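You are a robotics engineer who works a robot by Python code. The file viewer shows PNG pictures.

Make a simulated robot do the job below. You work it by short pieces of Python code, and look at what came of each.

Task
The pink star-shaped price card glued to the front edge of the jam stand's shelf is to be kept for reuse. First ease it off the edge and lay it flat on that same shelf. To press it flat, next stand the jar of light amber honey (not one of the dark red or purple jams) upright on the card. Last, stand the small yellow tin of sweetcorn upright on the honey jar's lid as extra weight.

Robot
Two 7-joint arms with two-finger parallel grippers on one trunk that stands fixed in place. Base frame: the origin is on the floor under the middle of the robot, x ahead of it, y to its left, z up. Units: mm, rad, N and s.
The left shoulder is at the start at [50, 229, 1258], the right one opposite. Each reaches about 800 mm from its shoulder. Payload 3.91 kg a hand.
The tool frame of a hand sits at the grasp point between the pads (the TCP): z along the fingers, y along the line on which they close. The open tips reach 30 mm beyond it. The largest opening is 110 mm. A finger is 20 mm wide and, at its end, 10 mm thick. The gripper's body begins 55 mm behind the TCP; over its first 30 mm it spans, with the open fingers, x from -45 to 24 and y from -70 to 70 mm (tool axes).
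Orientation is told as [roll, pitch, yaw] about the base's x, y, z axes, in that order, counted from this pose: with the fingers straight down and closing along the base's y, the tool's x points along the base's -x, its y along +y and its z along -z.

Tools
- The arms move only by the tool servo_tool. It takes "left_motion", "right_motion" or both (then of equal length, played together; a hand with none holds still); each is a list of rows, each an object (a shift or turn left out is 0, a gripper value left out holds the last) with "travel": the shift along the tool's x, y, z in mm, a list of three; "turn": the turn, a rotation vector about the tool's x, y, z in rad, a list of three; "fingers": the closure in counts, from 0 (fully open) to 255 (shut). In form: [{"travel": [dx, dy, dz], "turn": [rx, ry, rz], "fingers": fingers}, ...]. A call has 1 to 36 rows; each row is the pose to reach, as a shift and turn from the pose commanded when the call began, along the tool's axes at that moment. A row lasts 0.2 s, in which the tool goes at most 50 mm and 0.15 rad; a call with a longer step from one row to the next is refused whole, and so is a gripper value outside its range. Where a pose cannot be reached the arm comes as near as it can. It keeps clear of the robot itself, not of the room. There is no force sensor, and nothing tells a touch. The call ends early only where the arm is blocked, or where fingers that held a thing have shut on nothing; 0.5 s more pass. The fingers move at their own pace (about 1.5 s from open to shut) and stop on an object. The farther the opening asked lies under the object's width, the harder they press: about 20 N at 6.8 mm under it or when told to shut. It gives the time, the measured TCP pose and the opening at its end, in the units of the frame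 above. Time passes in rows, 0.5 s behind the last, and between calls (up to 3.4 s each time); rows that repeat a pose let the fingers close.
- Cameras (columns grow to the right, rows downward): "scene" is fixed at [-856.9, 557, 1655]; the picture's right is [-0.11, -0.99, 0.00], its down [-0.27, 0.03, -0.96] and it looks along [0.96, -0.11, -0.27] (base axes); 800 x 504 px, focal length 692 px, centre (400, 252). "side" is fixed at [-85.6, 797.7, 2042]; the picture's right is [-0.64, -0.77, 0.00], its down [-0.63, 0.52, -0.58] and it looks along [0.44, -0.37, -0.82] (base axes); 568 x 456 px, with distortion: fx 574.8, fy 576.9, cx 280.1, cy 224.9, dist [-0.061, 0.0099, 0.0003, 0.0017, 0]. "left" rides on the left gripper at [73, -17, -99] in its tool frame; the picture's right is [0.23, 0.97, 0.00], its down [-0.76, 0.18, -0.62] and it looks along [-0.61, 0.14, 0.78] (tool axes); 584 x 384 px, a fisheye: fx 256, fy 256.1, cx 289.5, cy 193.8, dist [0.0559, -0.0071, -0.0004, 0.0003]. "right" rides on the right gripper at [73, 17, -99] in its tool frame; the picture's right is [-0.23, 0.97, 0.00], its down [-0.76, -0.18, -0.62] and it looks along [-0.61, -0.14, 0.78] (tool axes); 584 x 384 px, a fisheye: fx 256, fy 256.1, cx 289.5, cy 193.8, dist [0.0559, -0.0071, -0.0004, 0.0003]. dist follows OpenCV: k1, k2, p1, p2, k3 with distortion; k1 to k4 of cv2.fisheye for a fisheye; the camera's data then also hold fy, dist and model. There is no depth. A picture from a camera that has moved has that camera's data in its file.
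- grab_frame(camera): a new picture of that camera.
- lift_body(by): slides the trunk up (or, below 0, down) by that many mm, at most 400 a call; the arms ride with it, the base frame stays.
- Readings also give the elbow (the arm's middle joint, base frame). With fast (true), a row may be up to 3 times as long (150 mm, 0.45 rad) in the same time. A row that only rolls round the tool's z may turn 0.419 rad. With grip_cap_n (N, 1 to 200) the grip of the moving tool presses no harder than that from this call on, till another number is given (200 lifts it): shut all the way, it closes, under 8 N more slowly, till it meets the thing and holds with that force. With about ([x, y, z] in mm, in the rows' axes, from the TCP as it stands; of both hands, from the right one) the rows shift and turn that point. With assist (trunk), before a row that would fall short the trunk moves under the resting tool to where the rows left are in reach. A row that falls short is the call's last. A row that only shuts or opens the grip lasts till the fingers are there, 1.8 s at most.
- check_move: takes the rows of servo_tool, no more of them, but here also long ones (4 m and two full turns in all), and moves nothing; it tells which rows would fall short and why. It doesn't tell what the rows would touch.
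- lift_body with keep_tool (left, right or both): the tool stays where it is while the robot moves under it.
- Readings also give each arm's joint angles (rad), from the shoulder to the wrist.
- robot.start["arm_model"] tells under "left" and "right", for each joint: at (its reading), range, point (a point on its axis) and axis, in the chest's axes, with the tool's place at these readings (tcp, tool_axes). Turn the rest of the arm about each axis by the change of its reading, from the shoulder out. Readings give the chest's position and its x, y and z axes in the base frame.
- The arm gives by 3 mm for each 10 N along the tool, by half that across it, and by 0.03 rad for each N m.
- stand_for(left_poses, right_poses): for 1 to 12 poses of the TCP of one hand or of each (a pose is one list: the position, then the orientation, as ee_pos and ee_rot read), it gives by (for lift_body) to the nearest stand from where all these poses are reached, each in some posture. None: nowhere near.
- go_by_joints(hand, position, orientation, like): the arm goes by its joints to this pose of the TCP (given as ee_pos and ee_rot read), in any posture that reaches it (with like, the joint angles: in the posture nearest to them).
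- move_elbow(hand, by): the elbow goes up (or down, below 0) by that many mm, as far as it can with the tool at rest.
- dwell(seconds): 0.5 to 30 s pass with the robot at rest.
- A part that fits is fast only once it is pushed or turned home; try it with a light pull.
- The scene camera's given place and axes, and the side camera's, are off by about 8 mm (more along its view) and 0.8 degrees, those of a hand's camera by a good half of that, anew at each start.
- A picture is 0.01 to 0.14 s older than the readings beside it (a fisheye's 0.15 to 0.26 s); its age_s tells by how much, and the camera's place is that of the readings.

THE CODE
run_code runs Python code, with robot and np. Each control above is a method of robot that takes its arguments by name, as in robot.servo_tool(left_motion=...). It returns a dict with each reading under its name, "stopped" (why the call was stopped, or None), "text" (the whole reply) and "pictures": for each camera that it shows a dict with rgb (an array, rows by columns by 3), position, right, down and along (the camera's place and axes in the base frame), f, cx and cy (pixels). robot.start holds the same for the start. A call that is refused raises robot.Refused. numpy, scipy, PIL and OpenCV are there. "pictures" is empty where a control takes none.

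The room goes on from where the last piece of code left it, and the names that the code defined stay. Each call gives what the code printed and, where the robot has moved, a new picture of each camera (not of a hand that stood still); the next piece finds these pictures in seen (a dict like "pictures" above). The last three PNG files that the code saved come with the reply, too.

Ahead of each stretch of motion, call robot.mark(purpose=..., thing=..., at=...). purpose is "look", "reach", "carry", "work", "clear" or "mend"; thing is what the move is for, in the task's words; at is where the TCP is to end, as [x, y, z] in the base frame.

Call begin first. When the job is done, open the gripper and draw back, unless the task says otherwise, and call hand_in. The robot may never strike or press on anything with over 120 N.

Request:
begin()

```text
The code runs in /workdir/runs/start0.
time_s: 0.0
left_ee_pos: [274.4, 314.4, 1410.0]
left_ee_rot: [0.0, 0.001, 0.001]
left_width: 110.1
left_joint angles: [0.133, 2.307, 0.574, 1.768, -0.627, 1.948, -2.569]
left_elbow: [38.3, 451.6, 1472.5]
right_ee_pos: [286.8, 30.5, 1388.9]
right_ee_rot: [0.001, 0.0, -0.001]
right_width: 110.1
right_joint angles: [2.293, 0.126, -1.304, 1.491, -0.838, 1.906, -1.545]
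right_elbow: [279.5, -247.3, 1470.6]
trunk travel left (down, up): [-478.0, 25.0]
chest position: [-0.4, -0.1, 1259.4]
chest axes: [[1.0, 0.0, 0.0], [0.0, 1.0, 0.0], [0.0, 0.0, 1.0]]
at 0 s; pictures: scene, right, left, side
```

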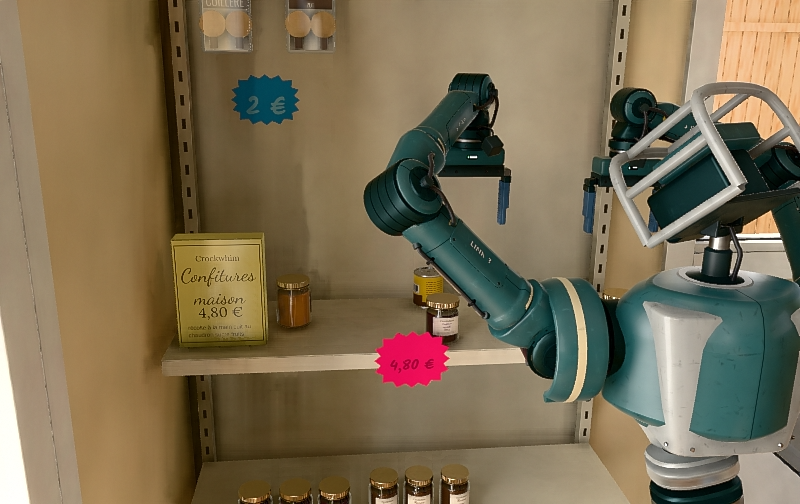

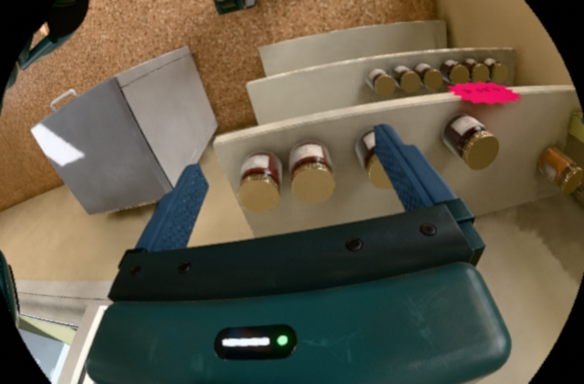

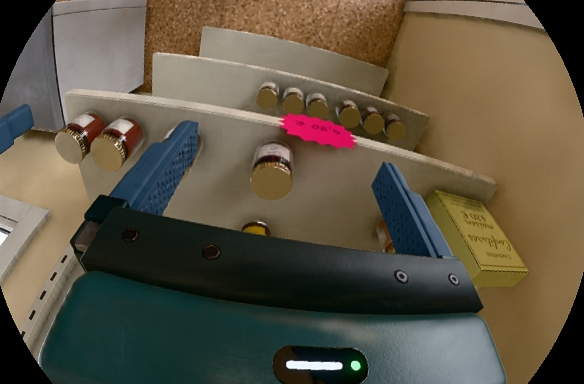

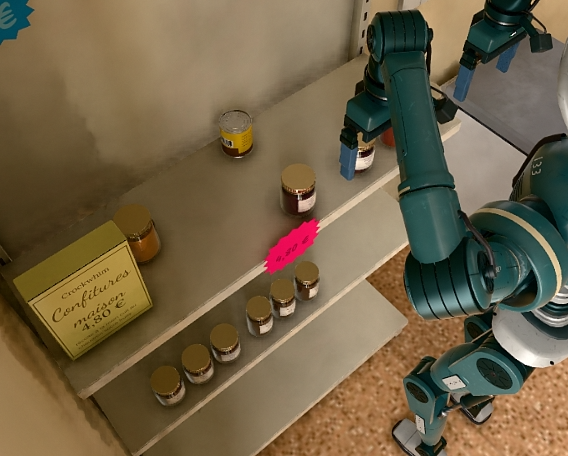

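```python
import cv2, json
from PIL import Image
S=robot.start
print(S.keys())
for k,v in S['pictures'].items():
    print(k,{a:(b if a!='rgb' else b.shape) for a,b in v.items()})
print(S['arm_model'])
def save(rgb,name,box=None,s=3):
    im=Image.fromarray(np.asarray(rgb).astype(np.uint8))
    if box: im=im.crop(box)
    im=im.resize((int(im.width*s),int(im.height*s)),Image.BICUBIC)
    im.save(name)
P0=S['pictures']
save(P0['scene']['rgb'],'a.png',(150,210,530,410),4)
save(P0['side']['rgb'],'b.png',(90,90,420,320),4)
save(P0['left']['rgb'],'c.png',(130,60,480,280),4)
```

```text
dict_keys(['stopped', 'text', 'time_s', 'left_ee_pos', 'left_ee_rot', 'left_width', 'left_joint angles', 'left_elbow', 'right_ee_pos', 'right_ee_rot', 'right_width', 'right_joint angles', 'right_elbow', 'trunk travel left (down, up)', 'chest position', 'chest axes', 'pictures', 'arm_model'])
scene {'position': array([-856.9,  557. , 1655. ]), 'right': array([-0.1125, -0.9937,  0.    ]), 'down': array([-0.2692,  0.0305, -0.9626]), 'along': array([ 0.9565, -0.1083, -0.2709]), 'f': 692.4, 'cx': 400.0, 'cy': 252.0, 'age_s': 0.05, 'rgb': (504, 800, 3)}
right {'position': array([ 214.4,   47.4, 1490.4]), 'right': array([0.2288, 0.9735, 0.002 ]), 'down': array([ 0.761 , -0.1801,  0.6233]), 'along': array([ 0.6072, -0.1412, -0.7819]), 'f': 256.0, 'cx': 289.5, 'cy': 193.8, 'fy': 256.1, 'dist': array([ 0.0559, -0.0071, -0.0004,  0.0003]), 'model': 'fisheye', 'age_s': 0.22, 'rgb': (384, 584, 3)}
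left {'position': array([ 200.8,  296. , 1508.7]), 'right': array([-2.269e-01,  9.739e-01,  3.000e-04]), 'down': array([0.762 , 0.1774, 0.6227]), 'along': array([ 0.6064,  0.1416, -0.7824]), 'f': 256.0, 'cx': 289.5, 'cy': 193.8, 'fy': 256.1, 'dist': array([ 0.0559, -0.0071, -0.0004,  0.0003]), 'model': 'fisheye', 'age_s': 0.159, 'rgb': (384, 584, 3)}
side {'position': array([ -85.6,  797.7, 2042. ]), 'right': array([-0.6408, -0.7677,  0.    ]), 'down': array([-0.6266,  0.523 , -0.5778]), 'along': array([ 0.4436, -0.3703, -0.8162]), 'f': 574.8, 'cx': 280.1, 'cy': 224.9, 'fy': 576.9, 'dist': array([-0.061 ,  0.0099,  0.0003,  0.0017,  0.    ]), 'model': 'radial', 'age_s': 0.028, 'rgb': (456, 568, 3)}
{'left': {'at': [0.13212, 2.30715, 0.57334, 1.76872, -0.6271, 1.94779, -2.56982], 'range': [[-1.15192, 2.96706], [-0.40143, 2.56563], [-2.56563, 2.56563], [0.03491, 2.51327], [-2.86234, 2.86234], [-2.00713, 2.00713], [-3.00197, 3.00197]], 'point': [[50.0, 164.6, 0.0], [50.0, 229.0, 0.0], [41.8, 297.9, 61.9], [38.2, 451.4, 216.6], [114.6, 416.2, 267.0], [274.1, 313.6, 342.1], [274.1, 313.6, 287.1]], 'axis': [[0.0, -1.0, 0.0], [0.9913, 0.0, 0.1317], [0.0885, -0.7409, -0.6657], [0.6198, 0.5642, -0.5455], [-0.782, 0.5029, -0.3683], [0.5409, 0.8411, 0.0001], [-0.0002, 0.0, 1.0]], 'slides': [False, False, False, False, False, False, False], 'tcp': [274.1, 313.6, 152.1], 'tool_axes': [[-1.0, -0.0002, -0.0002], [-0.0002, 1.0, 0.0], [0.0002, 0.0, -1.0]]}, 'right': {'at': [2.29406, 0.12584, -1.30428, 1.48981, -0.83741, 1.90538, -1.54514], 'range': [[-1.15192, 2.96706], [-0.40143, 2.56563], [-2.56563, 2.56563], [0.03491, 2.51327], [-2.86234, 2.86234], [-2.00713, 2.00713], [-3.00197, 3.00197]], 'point': [[50.0, -164.6, 0.0], [50.0, -229.0, 0.0], [119.2, -240.7, 61.1], [278.9, -248.7, 209.1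], [291.6, -162.2, 253.4], [286.9, 30.3, 320.6], [286.9, 30.4, 265.6]], 'axis': [[0.0, -1.0, 0.0], [0.6618, 0.0, -0.7497], [0.7438, -0.1255, 0.6566], [-0.6632, -0.2612, 0.7014], [-0.0231, 0.9438, 0.3297], [-0.9997, -0.0245, -0.0001], [0.0, 0.0014, -1.0]], 'slides': [False, False, False, False, False, False, False], 'tcp': [286.9, 30.6, 130.6], 'tool_axes': [[-1.0, 0.0012, 0.0], [0.0012, 1.0, 0.0014], [0.0, 0.0014, -1.0]]}}
at 0 s; pictures: a.png, b.png, c.png
```

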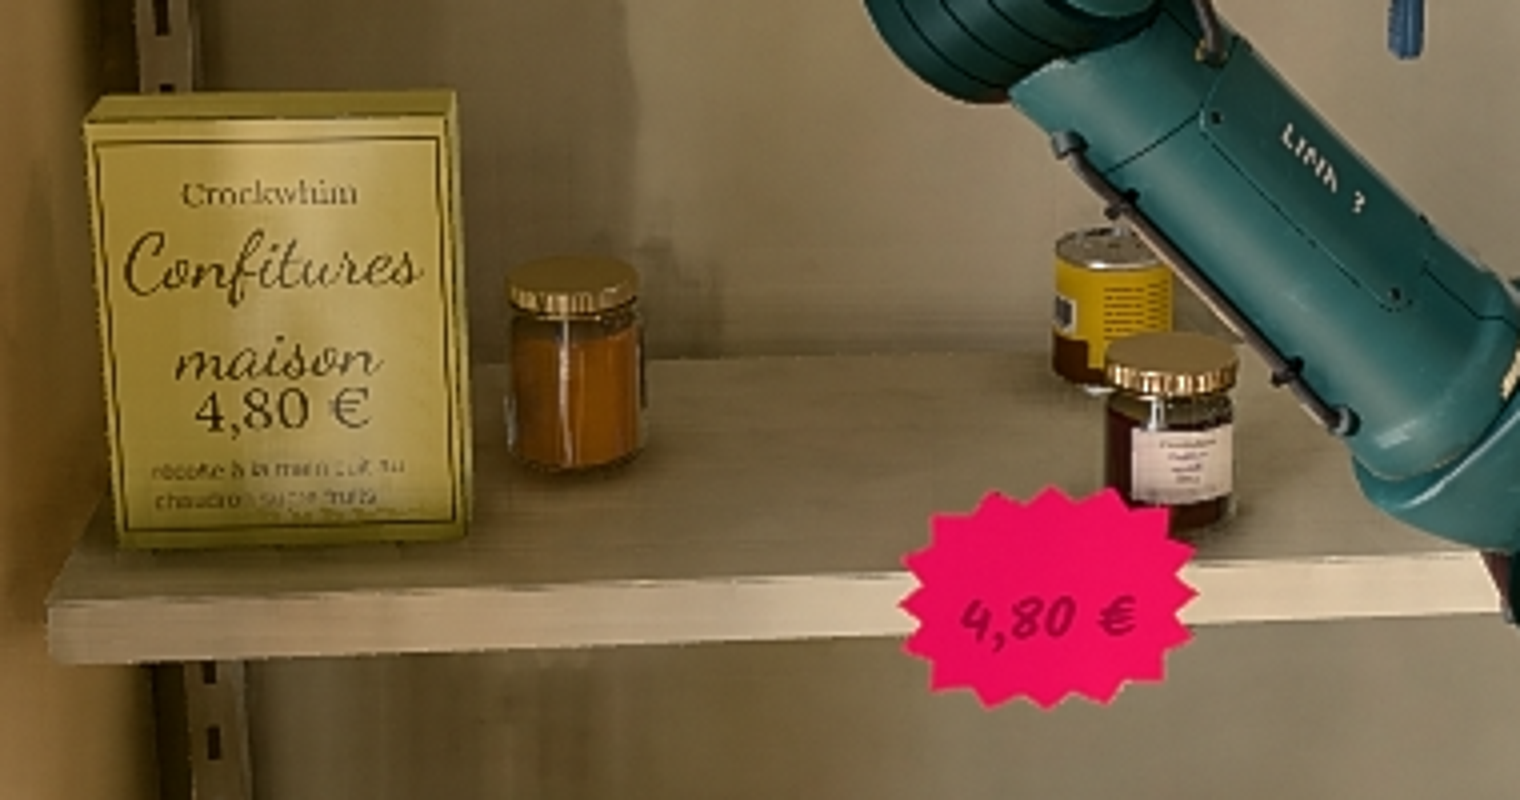

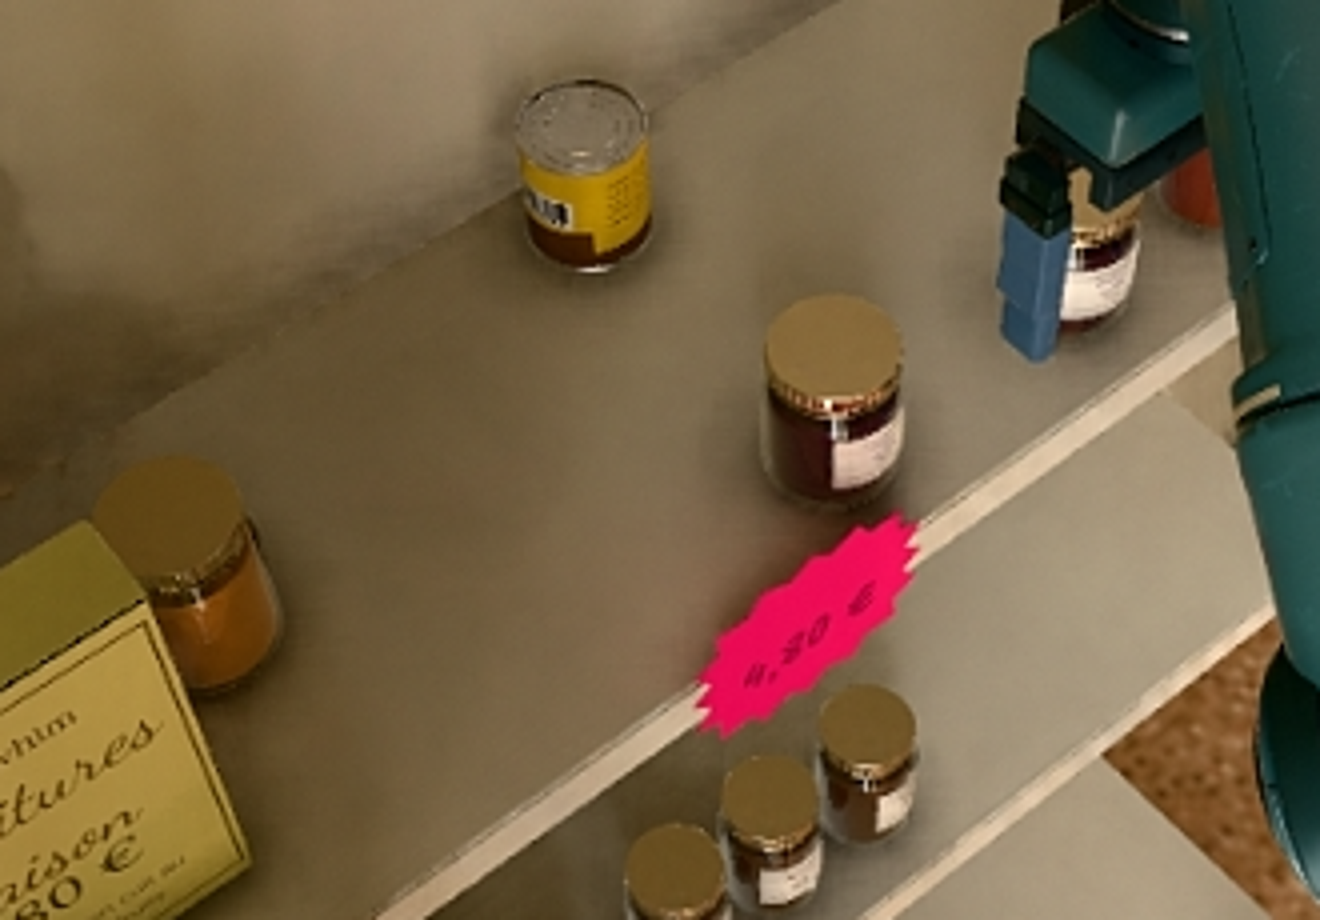

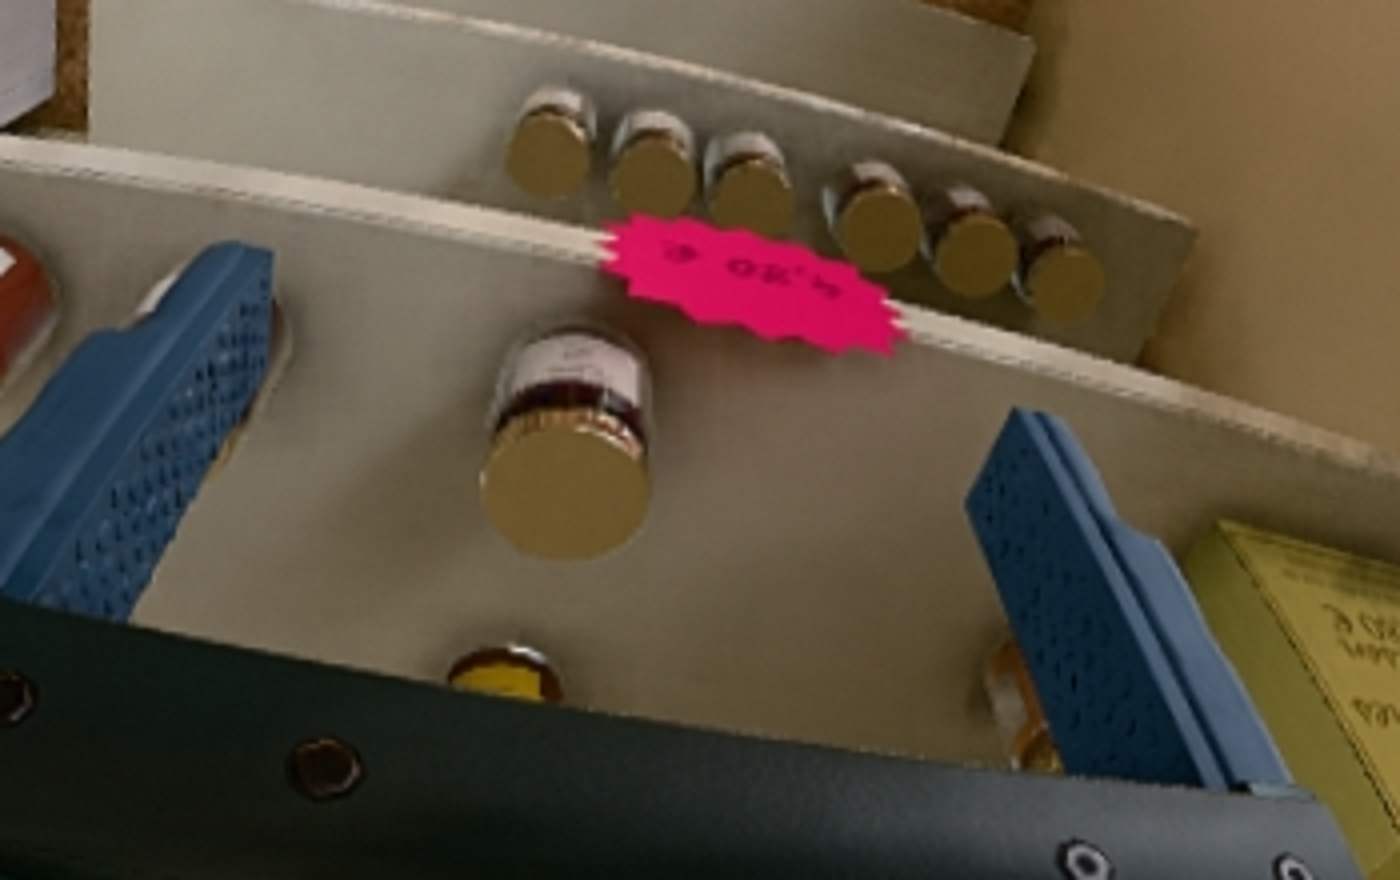

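```python
from scipy.spatial.transform import Rotation as Rot
from scipy.optimize import least_squares
def camR(c):
    R=np.array([c['right'],c['down'],c['along']],float)
    u,s,vt=np.linalg.svd(R); return u@vt
def proj(c,X):
    X=np.atleast_2d(np.asarray(X,float))
    p=(X-c['position'])@camR(c).T
    fx=c['f'];fy=c.get('fy',fx);m=c.get('model')
    if m=='fisheye':
        r=np.hypot(p[:,0],p[:,1]);th=np.arctan2(r,p[:,2]);k=c['dist']
        td=th*(1+k[0]*th**2+k[1]*th**4+k[2]*th**6+k[3]*th**8)
        x=p[:,0]/np.maximum(r,1e-9)*td;y=p[:,1]/np.maximum(r,1e-9)*td
    else:
        x=p[:,0]/p[:,2];y=p[:,1]/p[:,2]
        if m=='radial':
            k1,k2,p1,p2,k3=c['dist'];r2=x*x+y*y;d=1+k1*r2+k2*r2**2+k3*r2**3
            x,y=x*d+2*p1*x*y+p2*(r2+2*x*x),y*d+p1*(r2+2*y*y)+2*p2*x*y
    return np.c_[fx*x+c['cx'],fy*y+c['cy']]
def ray(c,uv):
    fx=c['f'];fy=c.get('fy',fx);m=c.get('model')
    x=(uv[0]-c['cx'])/fx;y=(uv[1]-c['cy'])/fy
    if m=='fisheye':
        td=np.hypot(x,y);th=td;k=c['dist']
        for i in range(20): th=td/(1+k[0]*th**2+k[1]*th**4+k[2]*th**6+k[3]*th**8)
        d=np.array([x/td*np.sin(th),y/td*np.sin(th),np.cos(th)])
    else:
        if m=='radial':
            K=np.array([[fx,0,c['cx']],[0,fy,c['cy']],[0,0,1]])
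            x,y=cv2.undistortPoints(np.array([[uv]],float),K,np.array(c['dist'])).ravel()
        d=np.array([x,y,1.]);d/=np.linalg.norm(d)
    return camR(c).T@d
def tri(obs):
    A=np.zeros((3,3));b=np.zeros(3)
    for c,uv in obs:
        d=ray(c,uv);M=np.eye(3)-np.outer(d,d);A+=M;b+=M@c['position']
    X=np.linalg.solve(A,b)
    return X,[np.round(proj(c,X)[0]-uv,1) for c,uv in obs]
def onplane(c,uv,ax,val):
    d=ray(c,uv);t=(val-c['position'][ax])/d[ax];return c['position']+t*d
np.set_printoptions(precision=3,suppress=True,linewidth=150)
def pinkmask(rgb):
    r=rgb.astype(int);return (r[...,0]>130)&(r[...,1]<60)&(r[...,2]>45)&(r[...,0]-r[...,1]>120)
cen={}
for k,c in P0.items():
    m=pinkmask(c['rgb']);n,l,st,ce=cv2.connectedComponentsWithStats(m.astype(np.uint8));i=1+np.argmax(st[1:,4]);cen[k]=ce[i];print(k,st[i],ce[i])
print(tri([(P0[k],cen[k]) for k in P0]))
print(tri([(P0[k],cen[k]) for k in ['left','right']]))
print(tri([(P0[k],cen[k]) for k in ['scene','side']]))
print('jam lid',tri([(P0['scene'],(442.5,297.8)),(P0['side'],(298,176)),(P0['left'],(271,182.5)),(P0['right'],(482,151))]))
print('honey lid',tri([(P0['scene'],(293,278)),(P0['side'],(132,218.5))]))
print('tin lid',tri([(P0['scene'],(427.5,271)),(P0['side'],(235,121))]))
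save(P0['right']['rgb'],'a.png',(330,30,584,230),5)
save(P0['right']['rgb'],'b.png',(190,30,444,230),5)
save(P0['left']['rgb'],'c.png',(30,10,284,210),5)
```

```text
scene [ 376  332   73   55 3025] [411.598 358.806]
right [ 450   82   69   22 1036] [483.816  92.587]
left [ 281  114   74   34 1455] [317.362 130.518]
side [ 265  219   54   55 1359] [291.12  245.926]
(array([ 380.409,  385.834, 1083.906]), [array([4.2, 1.1]), array([ 3.4, -0.2]), array([-2.1,  1.5]), array([-2.2,  2.3])])
(array([ 386.638,  393.195, 1064.002]), [array([-0.2,  0.8]), array([-0.1, -0.8])])
(array([ 376.306,  389.062, 1091.494]), [array([ 2.8, -1.5]), array([-2. ,  2.5])])
jam lid (array([ 440.578,  317.246, 1186.35 ]), [array([3.3, 1.2]), array([-1.5,  3.9]), array([-3.1,  2.2]), array([3.8, 1.5])])
honey lid (array([ 546.463,  620.178, 1209.579]), [array([ 2.1, -0.8]), array([-1.7,  2. ])])
tin lid (array([ 641.296,  318.816, 1186.583]), [array([ 2.2, -1.4]), array([-1.8,  2.3])])
at 0 s; pictures: a.png, b.png, c.png
```

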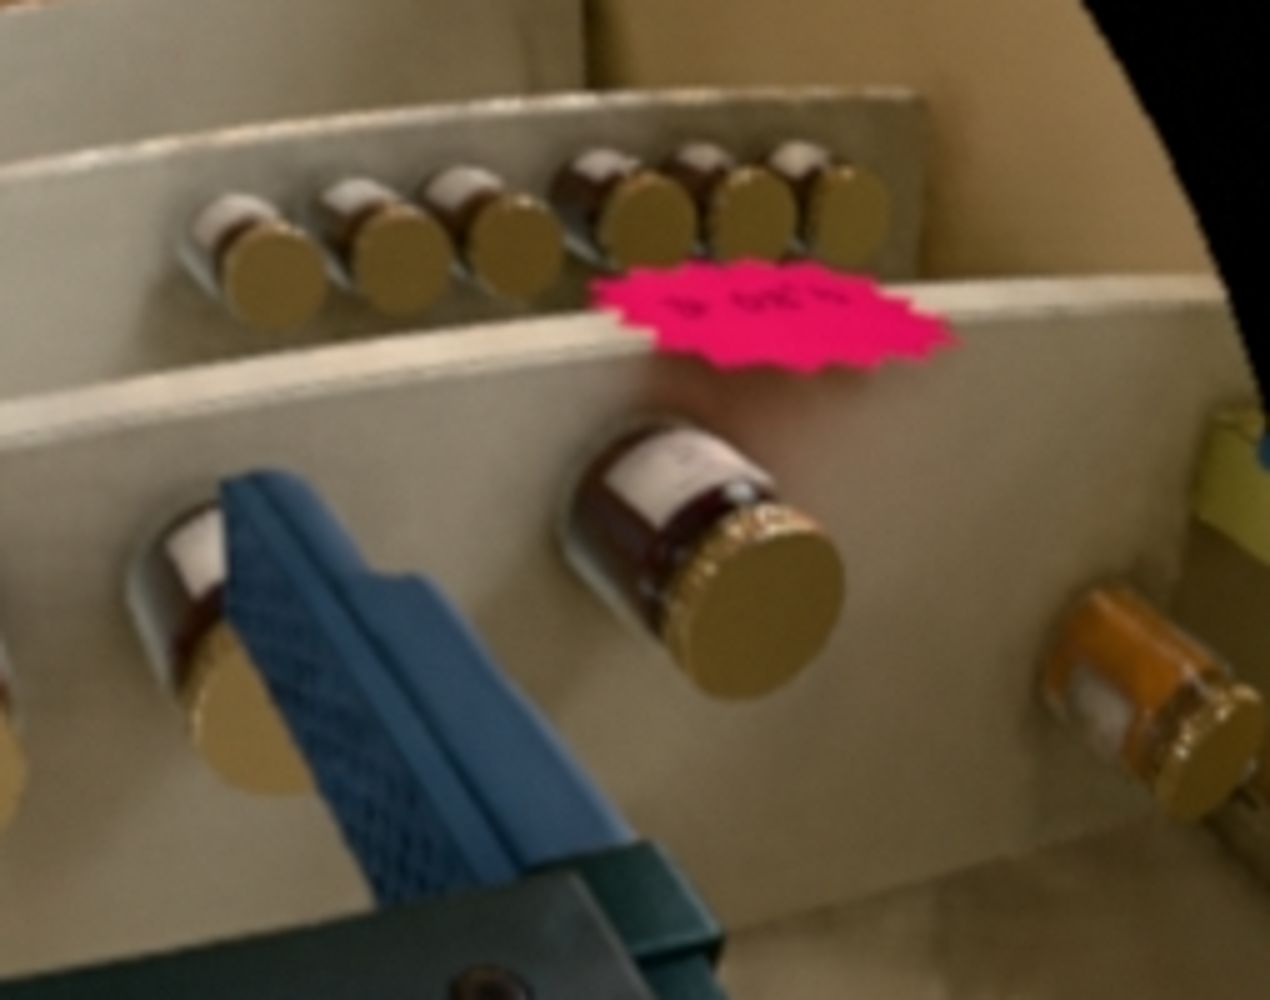

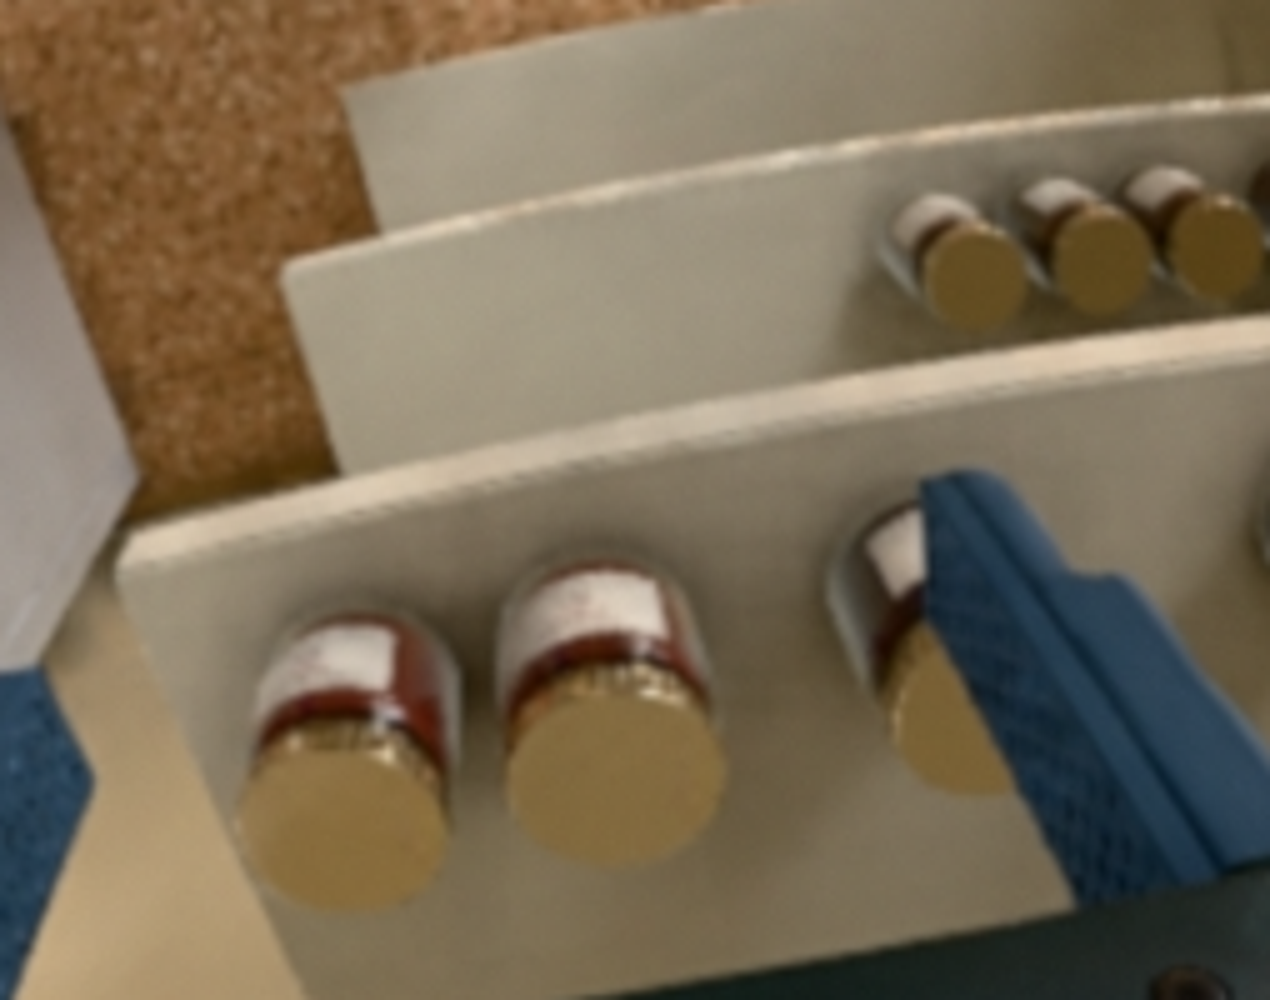

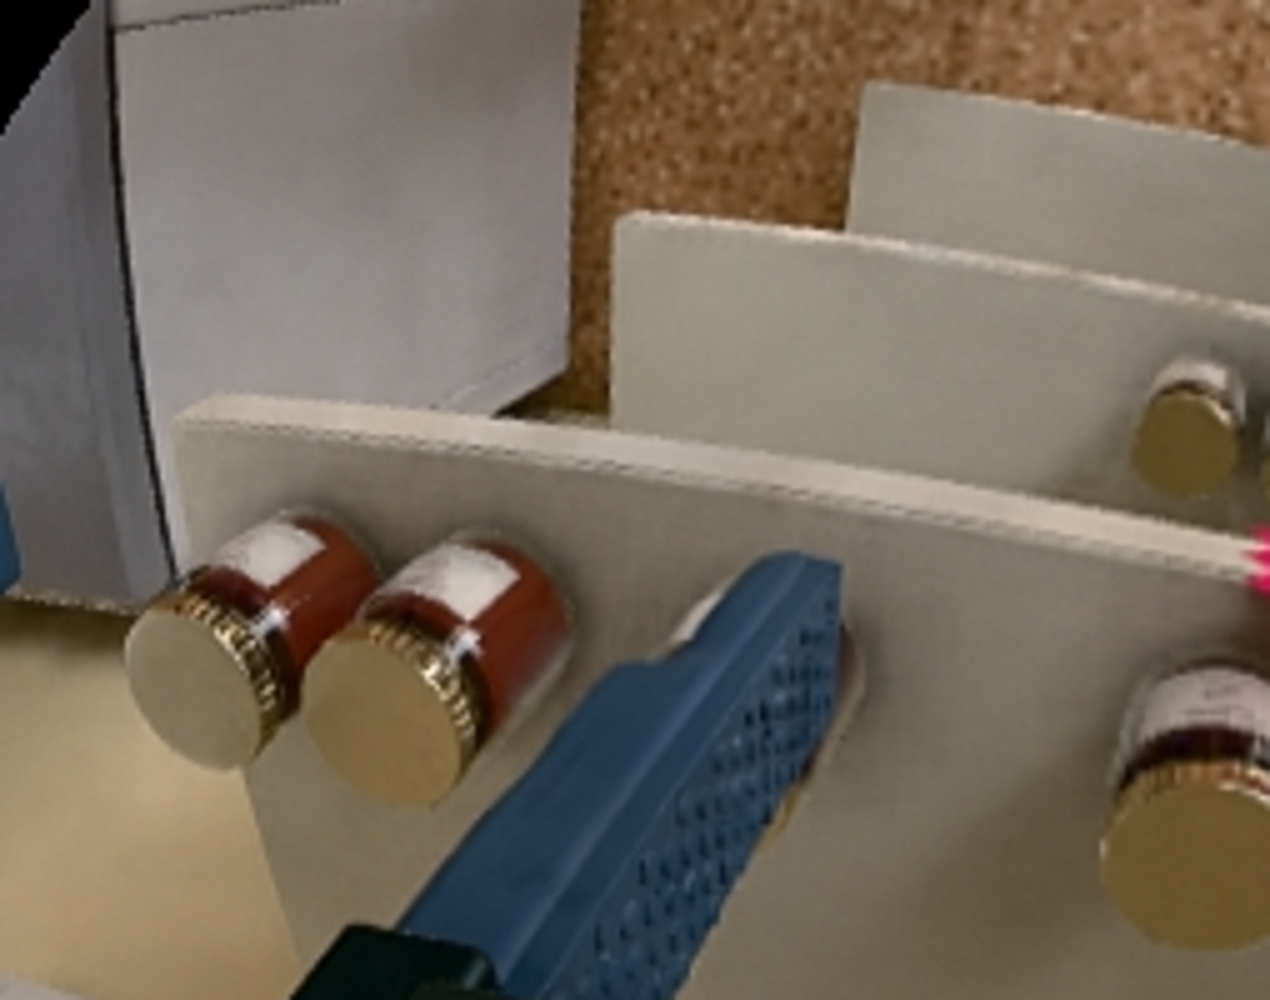

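```python
from PIL import ImageDraw
def zoom(c,box,s=8,pts=None,grid=10,gain=1.0,lines=None):
    rgb=c['rgb'] if isinstance(c,dict) else c
    a=np.clip(np.asarray(rgb).astype(float)*gain,0,255).astype(np.uint8)
    im=Image.fromarray(a).crop(box);im=im.resize((im.width*s,im.height*s),Image.BICUBIC)
    d=ImageDraw.Draw(im)
    T=lambda p:((p[0]-box[0]+.5)*s,(p[1]-box[1]+.5)*s)
    if grid:
        for x in range((box[0]//grid+1)*grid,box[2],grid):
            u=T((x,0))[0];d.line([(u,0),(u,8)],fill=(255,255,255));d.text((u-8,9),str(x),fill=(255,255,255))
            for y in range((box[1]//grid+1)*grid,box[3],grid):
                v=T((0,y))[1];d.ellipse([u-1,v-1,u+1,v+1],fill=(0,255,255))
        for y in range((box[1]//grid+1)*grid,box[3],grid):
            v=T((0,y))[1];d.line([(0,v),(8,v)],fill=(255,255,255));d.text((10,v-5),str(y),fill=(255,255,255))
    if pts is not None:
        for p in pts:
            u,v=T(p);d.ellipse([u-2,v-2,u+2,v+2],outline=(0,255,0))
    if lines is not None:
        for L in lines: d.line([T(p) for p in L],fill=(0,255,0))
    return im
def tile(ims,name):
    W=sum(i.width for i in ims);H=max(i.height for i in ims);o=Image.new('RGB',(W,H));x=0
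    for i in ims:o.paste(i,(x,0));x+=i.width
    o.save(name)
R0=np.diag([-1.,1,-1])
def Rof(rpy): return Rot.from_euler('xyz',rpy).as_matrix()@R0
def rpyof(R): return Rot.from_matrix(R@R0).as_euler('xyz')
def fingerlines(pos,rpy,w):
    R=Rof(rpy);L=[]
    for sg in(1,-1):
        y0=sg*w/2;y1=sg*(w/2+10)
        q=np.array([[10,y0,30],[-10,y0,30],[-10,y1,30],[10,y1,30],[10,y0,30]])
        L.append(q@R.T+pos)
        for p in q[:4]:L.append(np.array([p,p-[0,0,30]])@R.T+pos)
    return L
FL=fingerlines(np.array(S['left_ee_pos']),S['left_ee_rot'],110);FR=fingerlines(np.array(S['right_ee_pos']),S['right_ee_rot'],110)
def pl(c,Ls):return [proj(c,L) for L in Ls]
c=P0['scene'];tile([zoom(c,(480,170,530,240),10,lines=pl(c,FL),gain=1.5),zoom(c,(570,180,670,250),10,lines=pl(c,FR),gain=1.5)],'a.png')
c=P0['side'];tile([zoom(c,(325,120,385,200),10,lines=pl(c,FL),gain=1.5),zoom(c,(440,35,530,115),10,lines=pl(c,FR),gain=1.5)],'b.png')
c=P0['left'];tile([zoom(c,(130,105,220,205),8,lines=pl(c,FL),gain=1.5),zoom(c,(355,145,445,245),8,lines=pl(c,FL),gain=1.5)],'c.png')
```

```text
at 0 s; pictures: a.png, b.png, c.png
```

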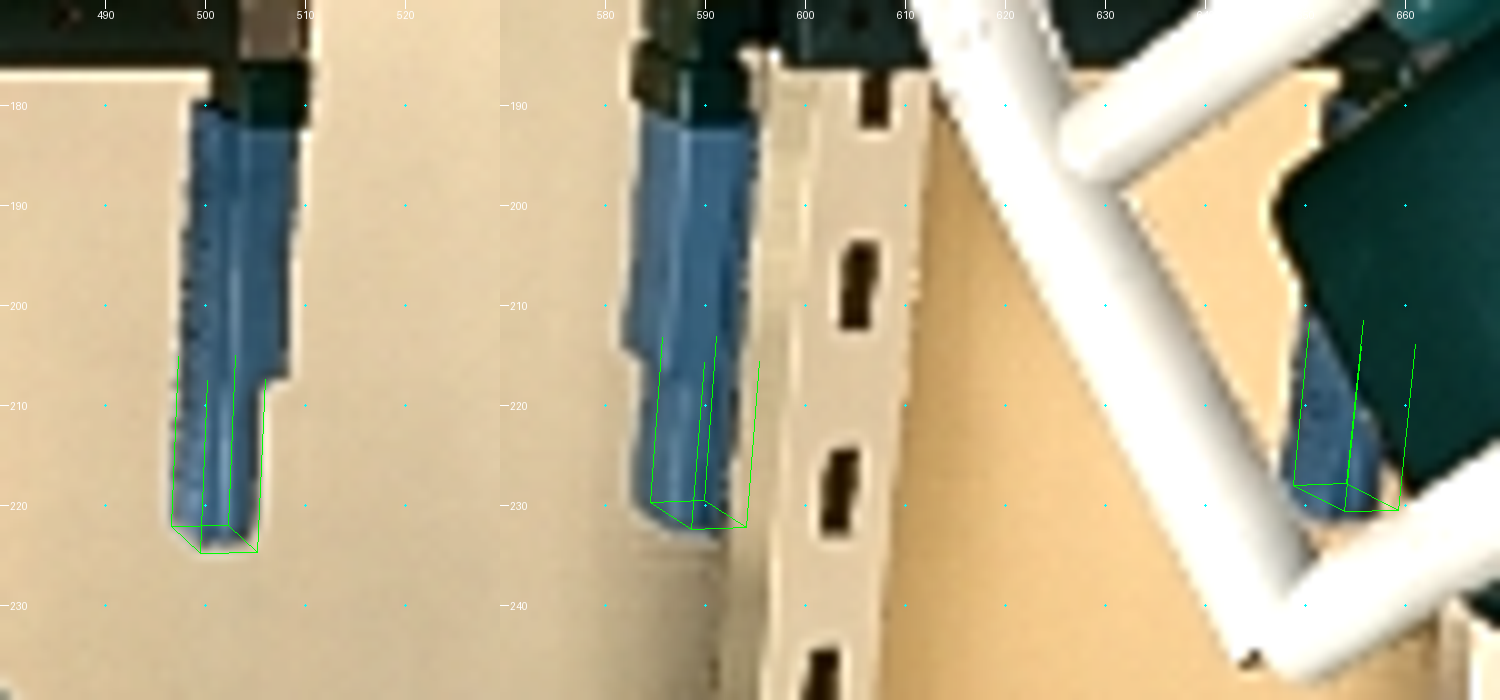

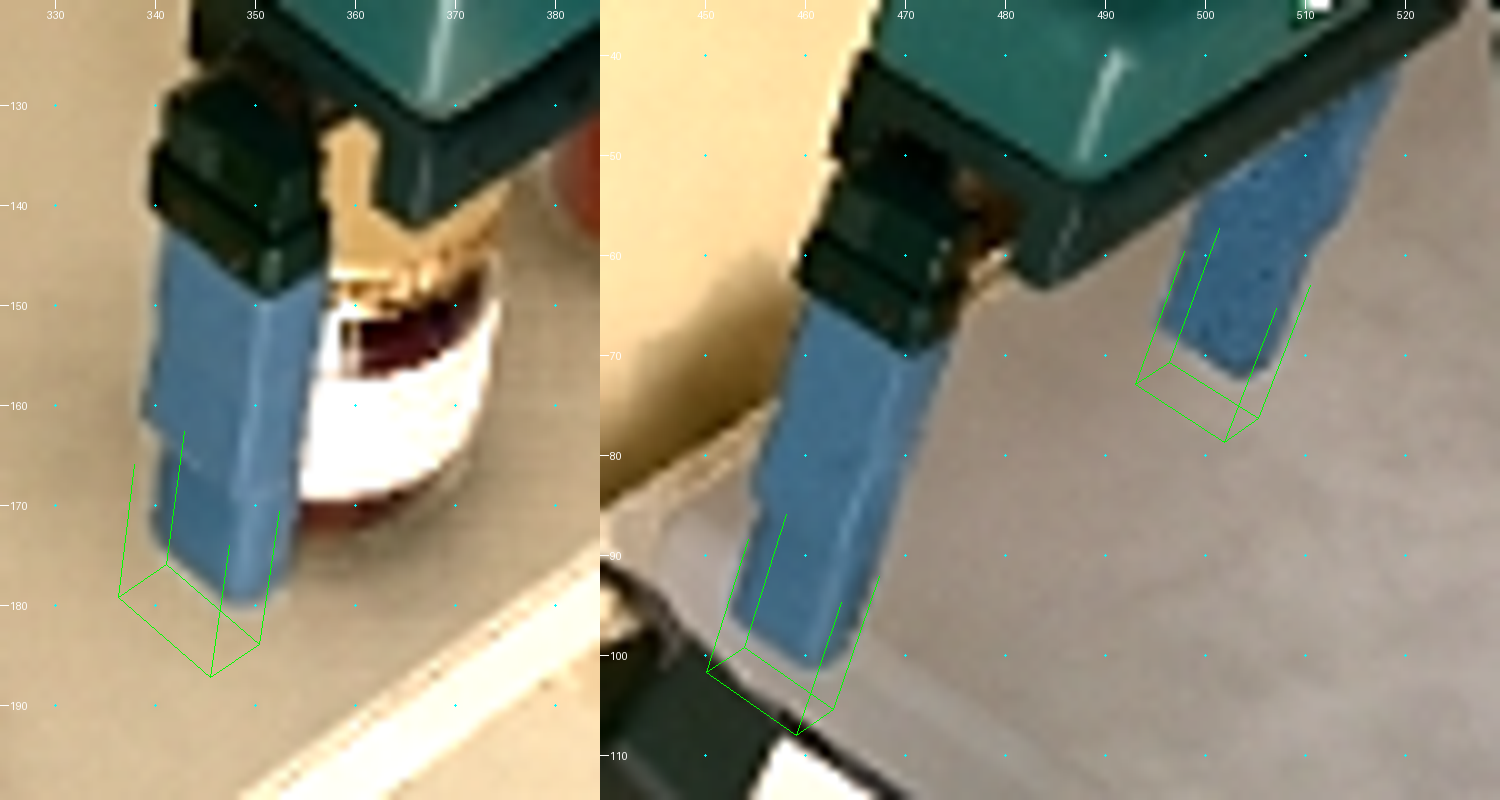

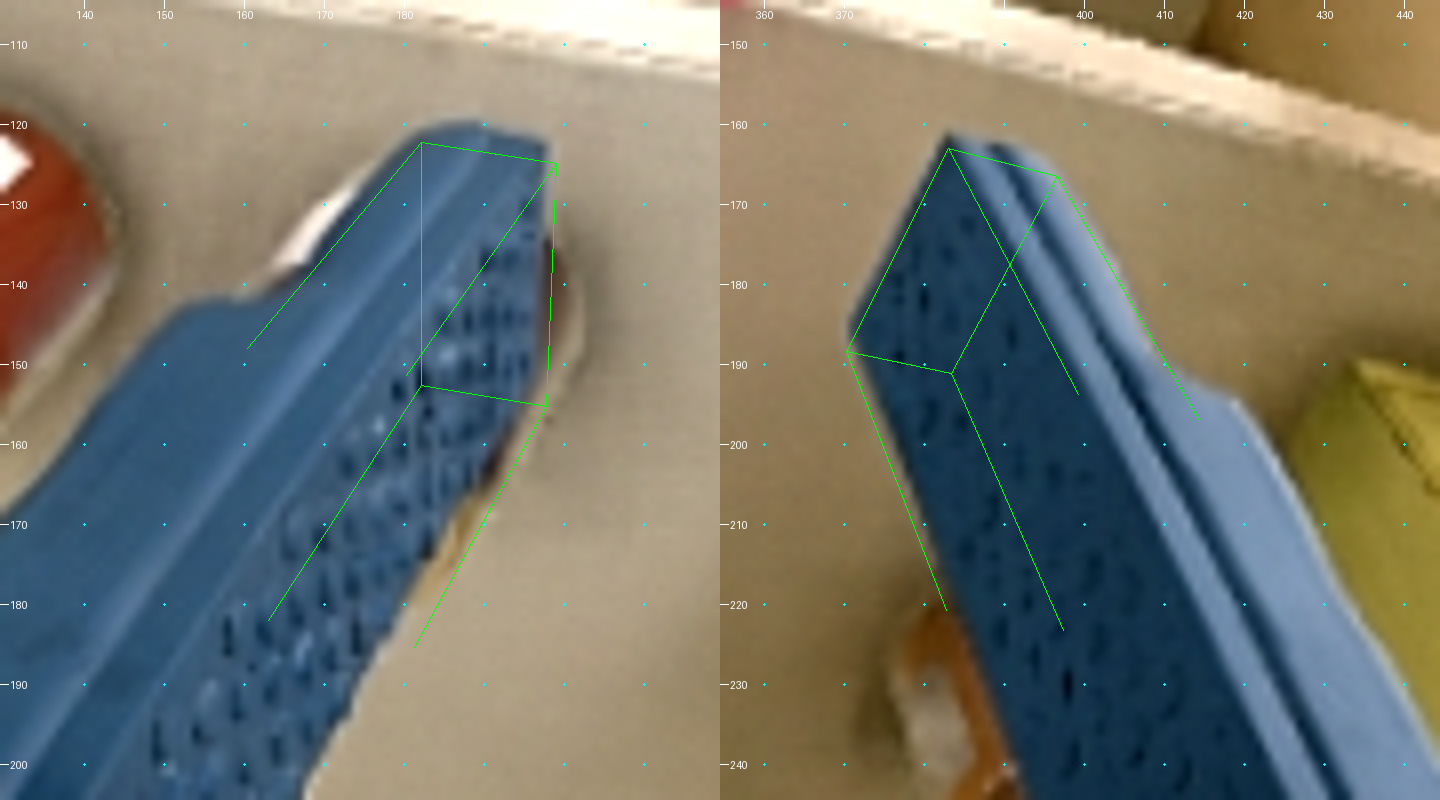

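```python
c=P0['scene'];tile([zoom(c,(225,450,485,504),6,gain=1.5)],'a.png')
c=P0['side'];tile([zoom(c,(60,250,330,456),5,gain=1.5)],'b.png')
tile([zoom(P0['left'],(400,100,540,300),5,gain=1.5),zoom(P0['right'],(150,110,420,230),3,gain=1.3,lines=pl(P0['right'],FR))],'c.png')
```

```text
at 0 s; pictures: a.png, b.png, c.png
```

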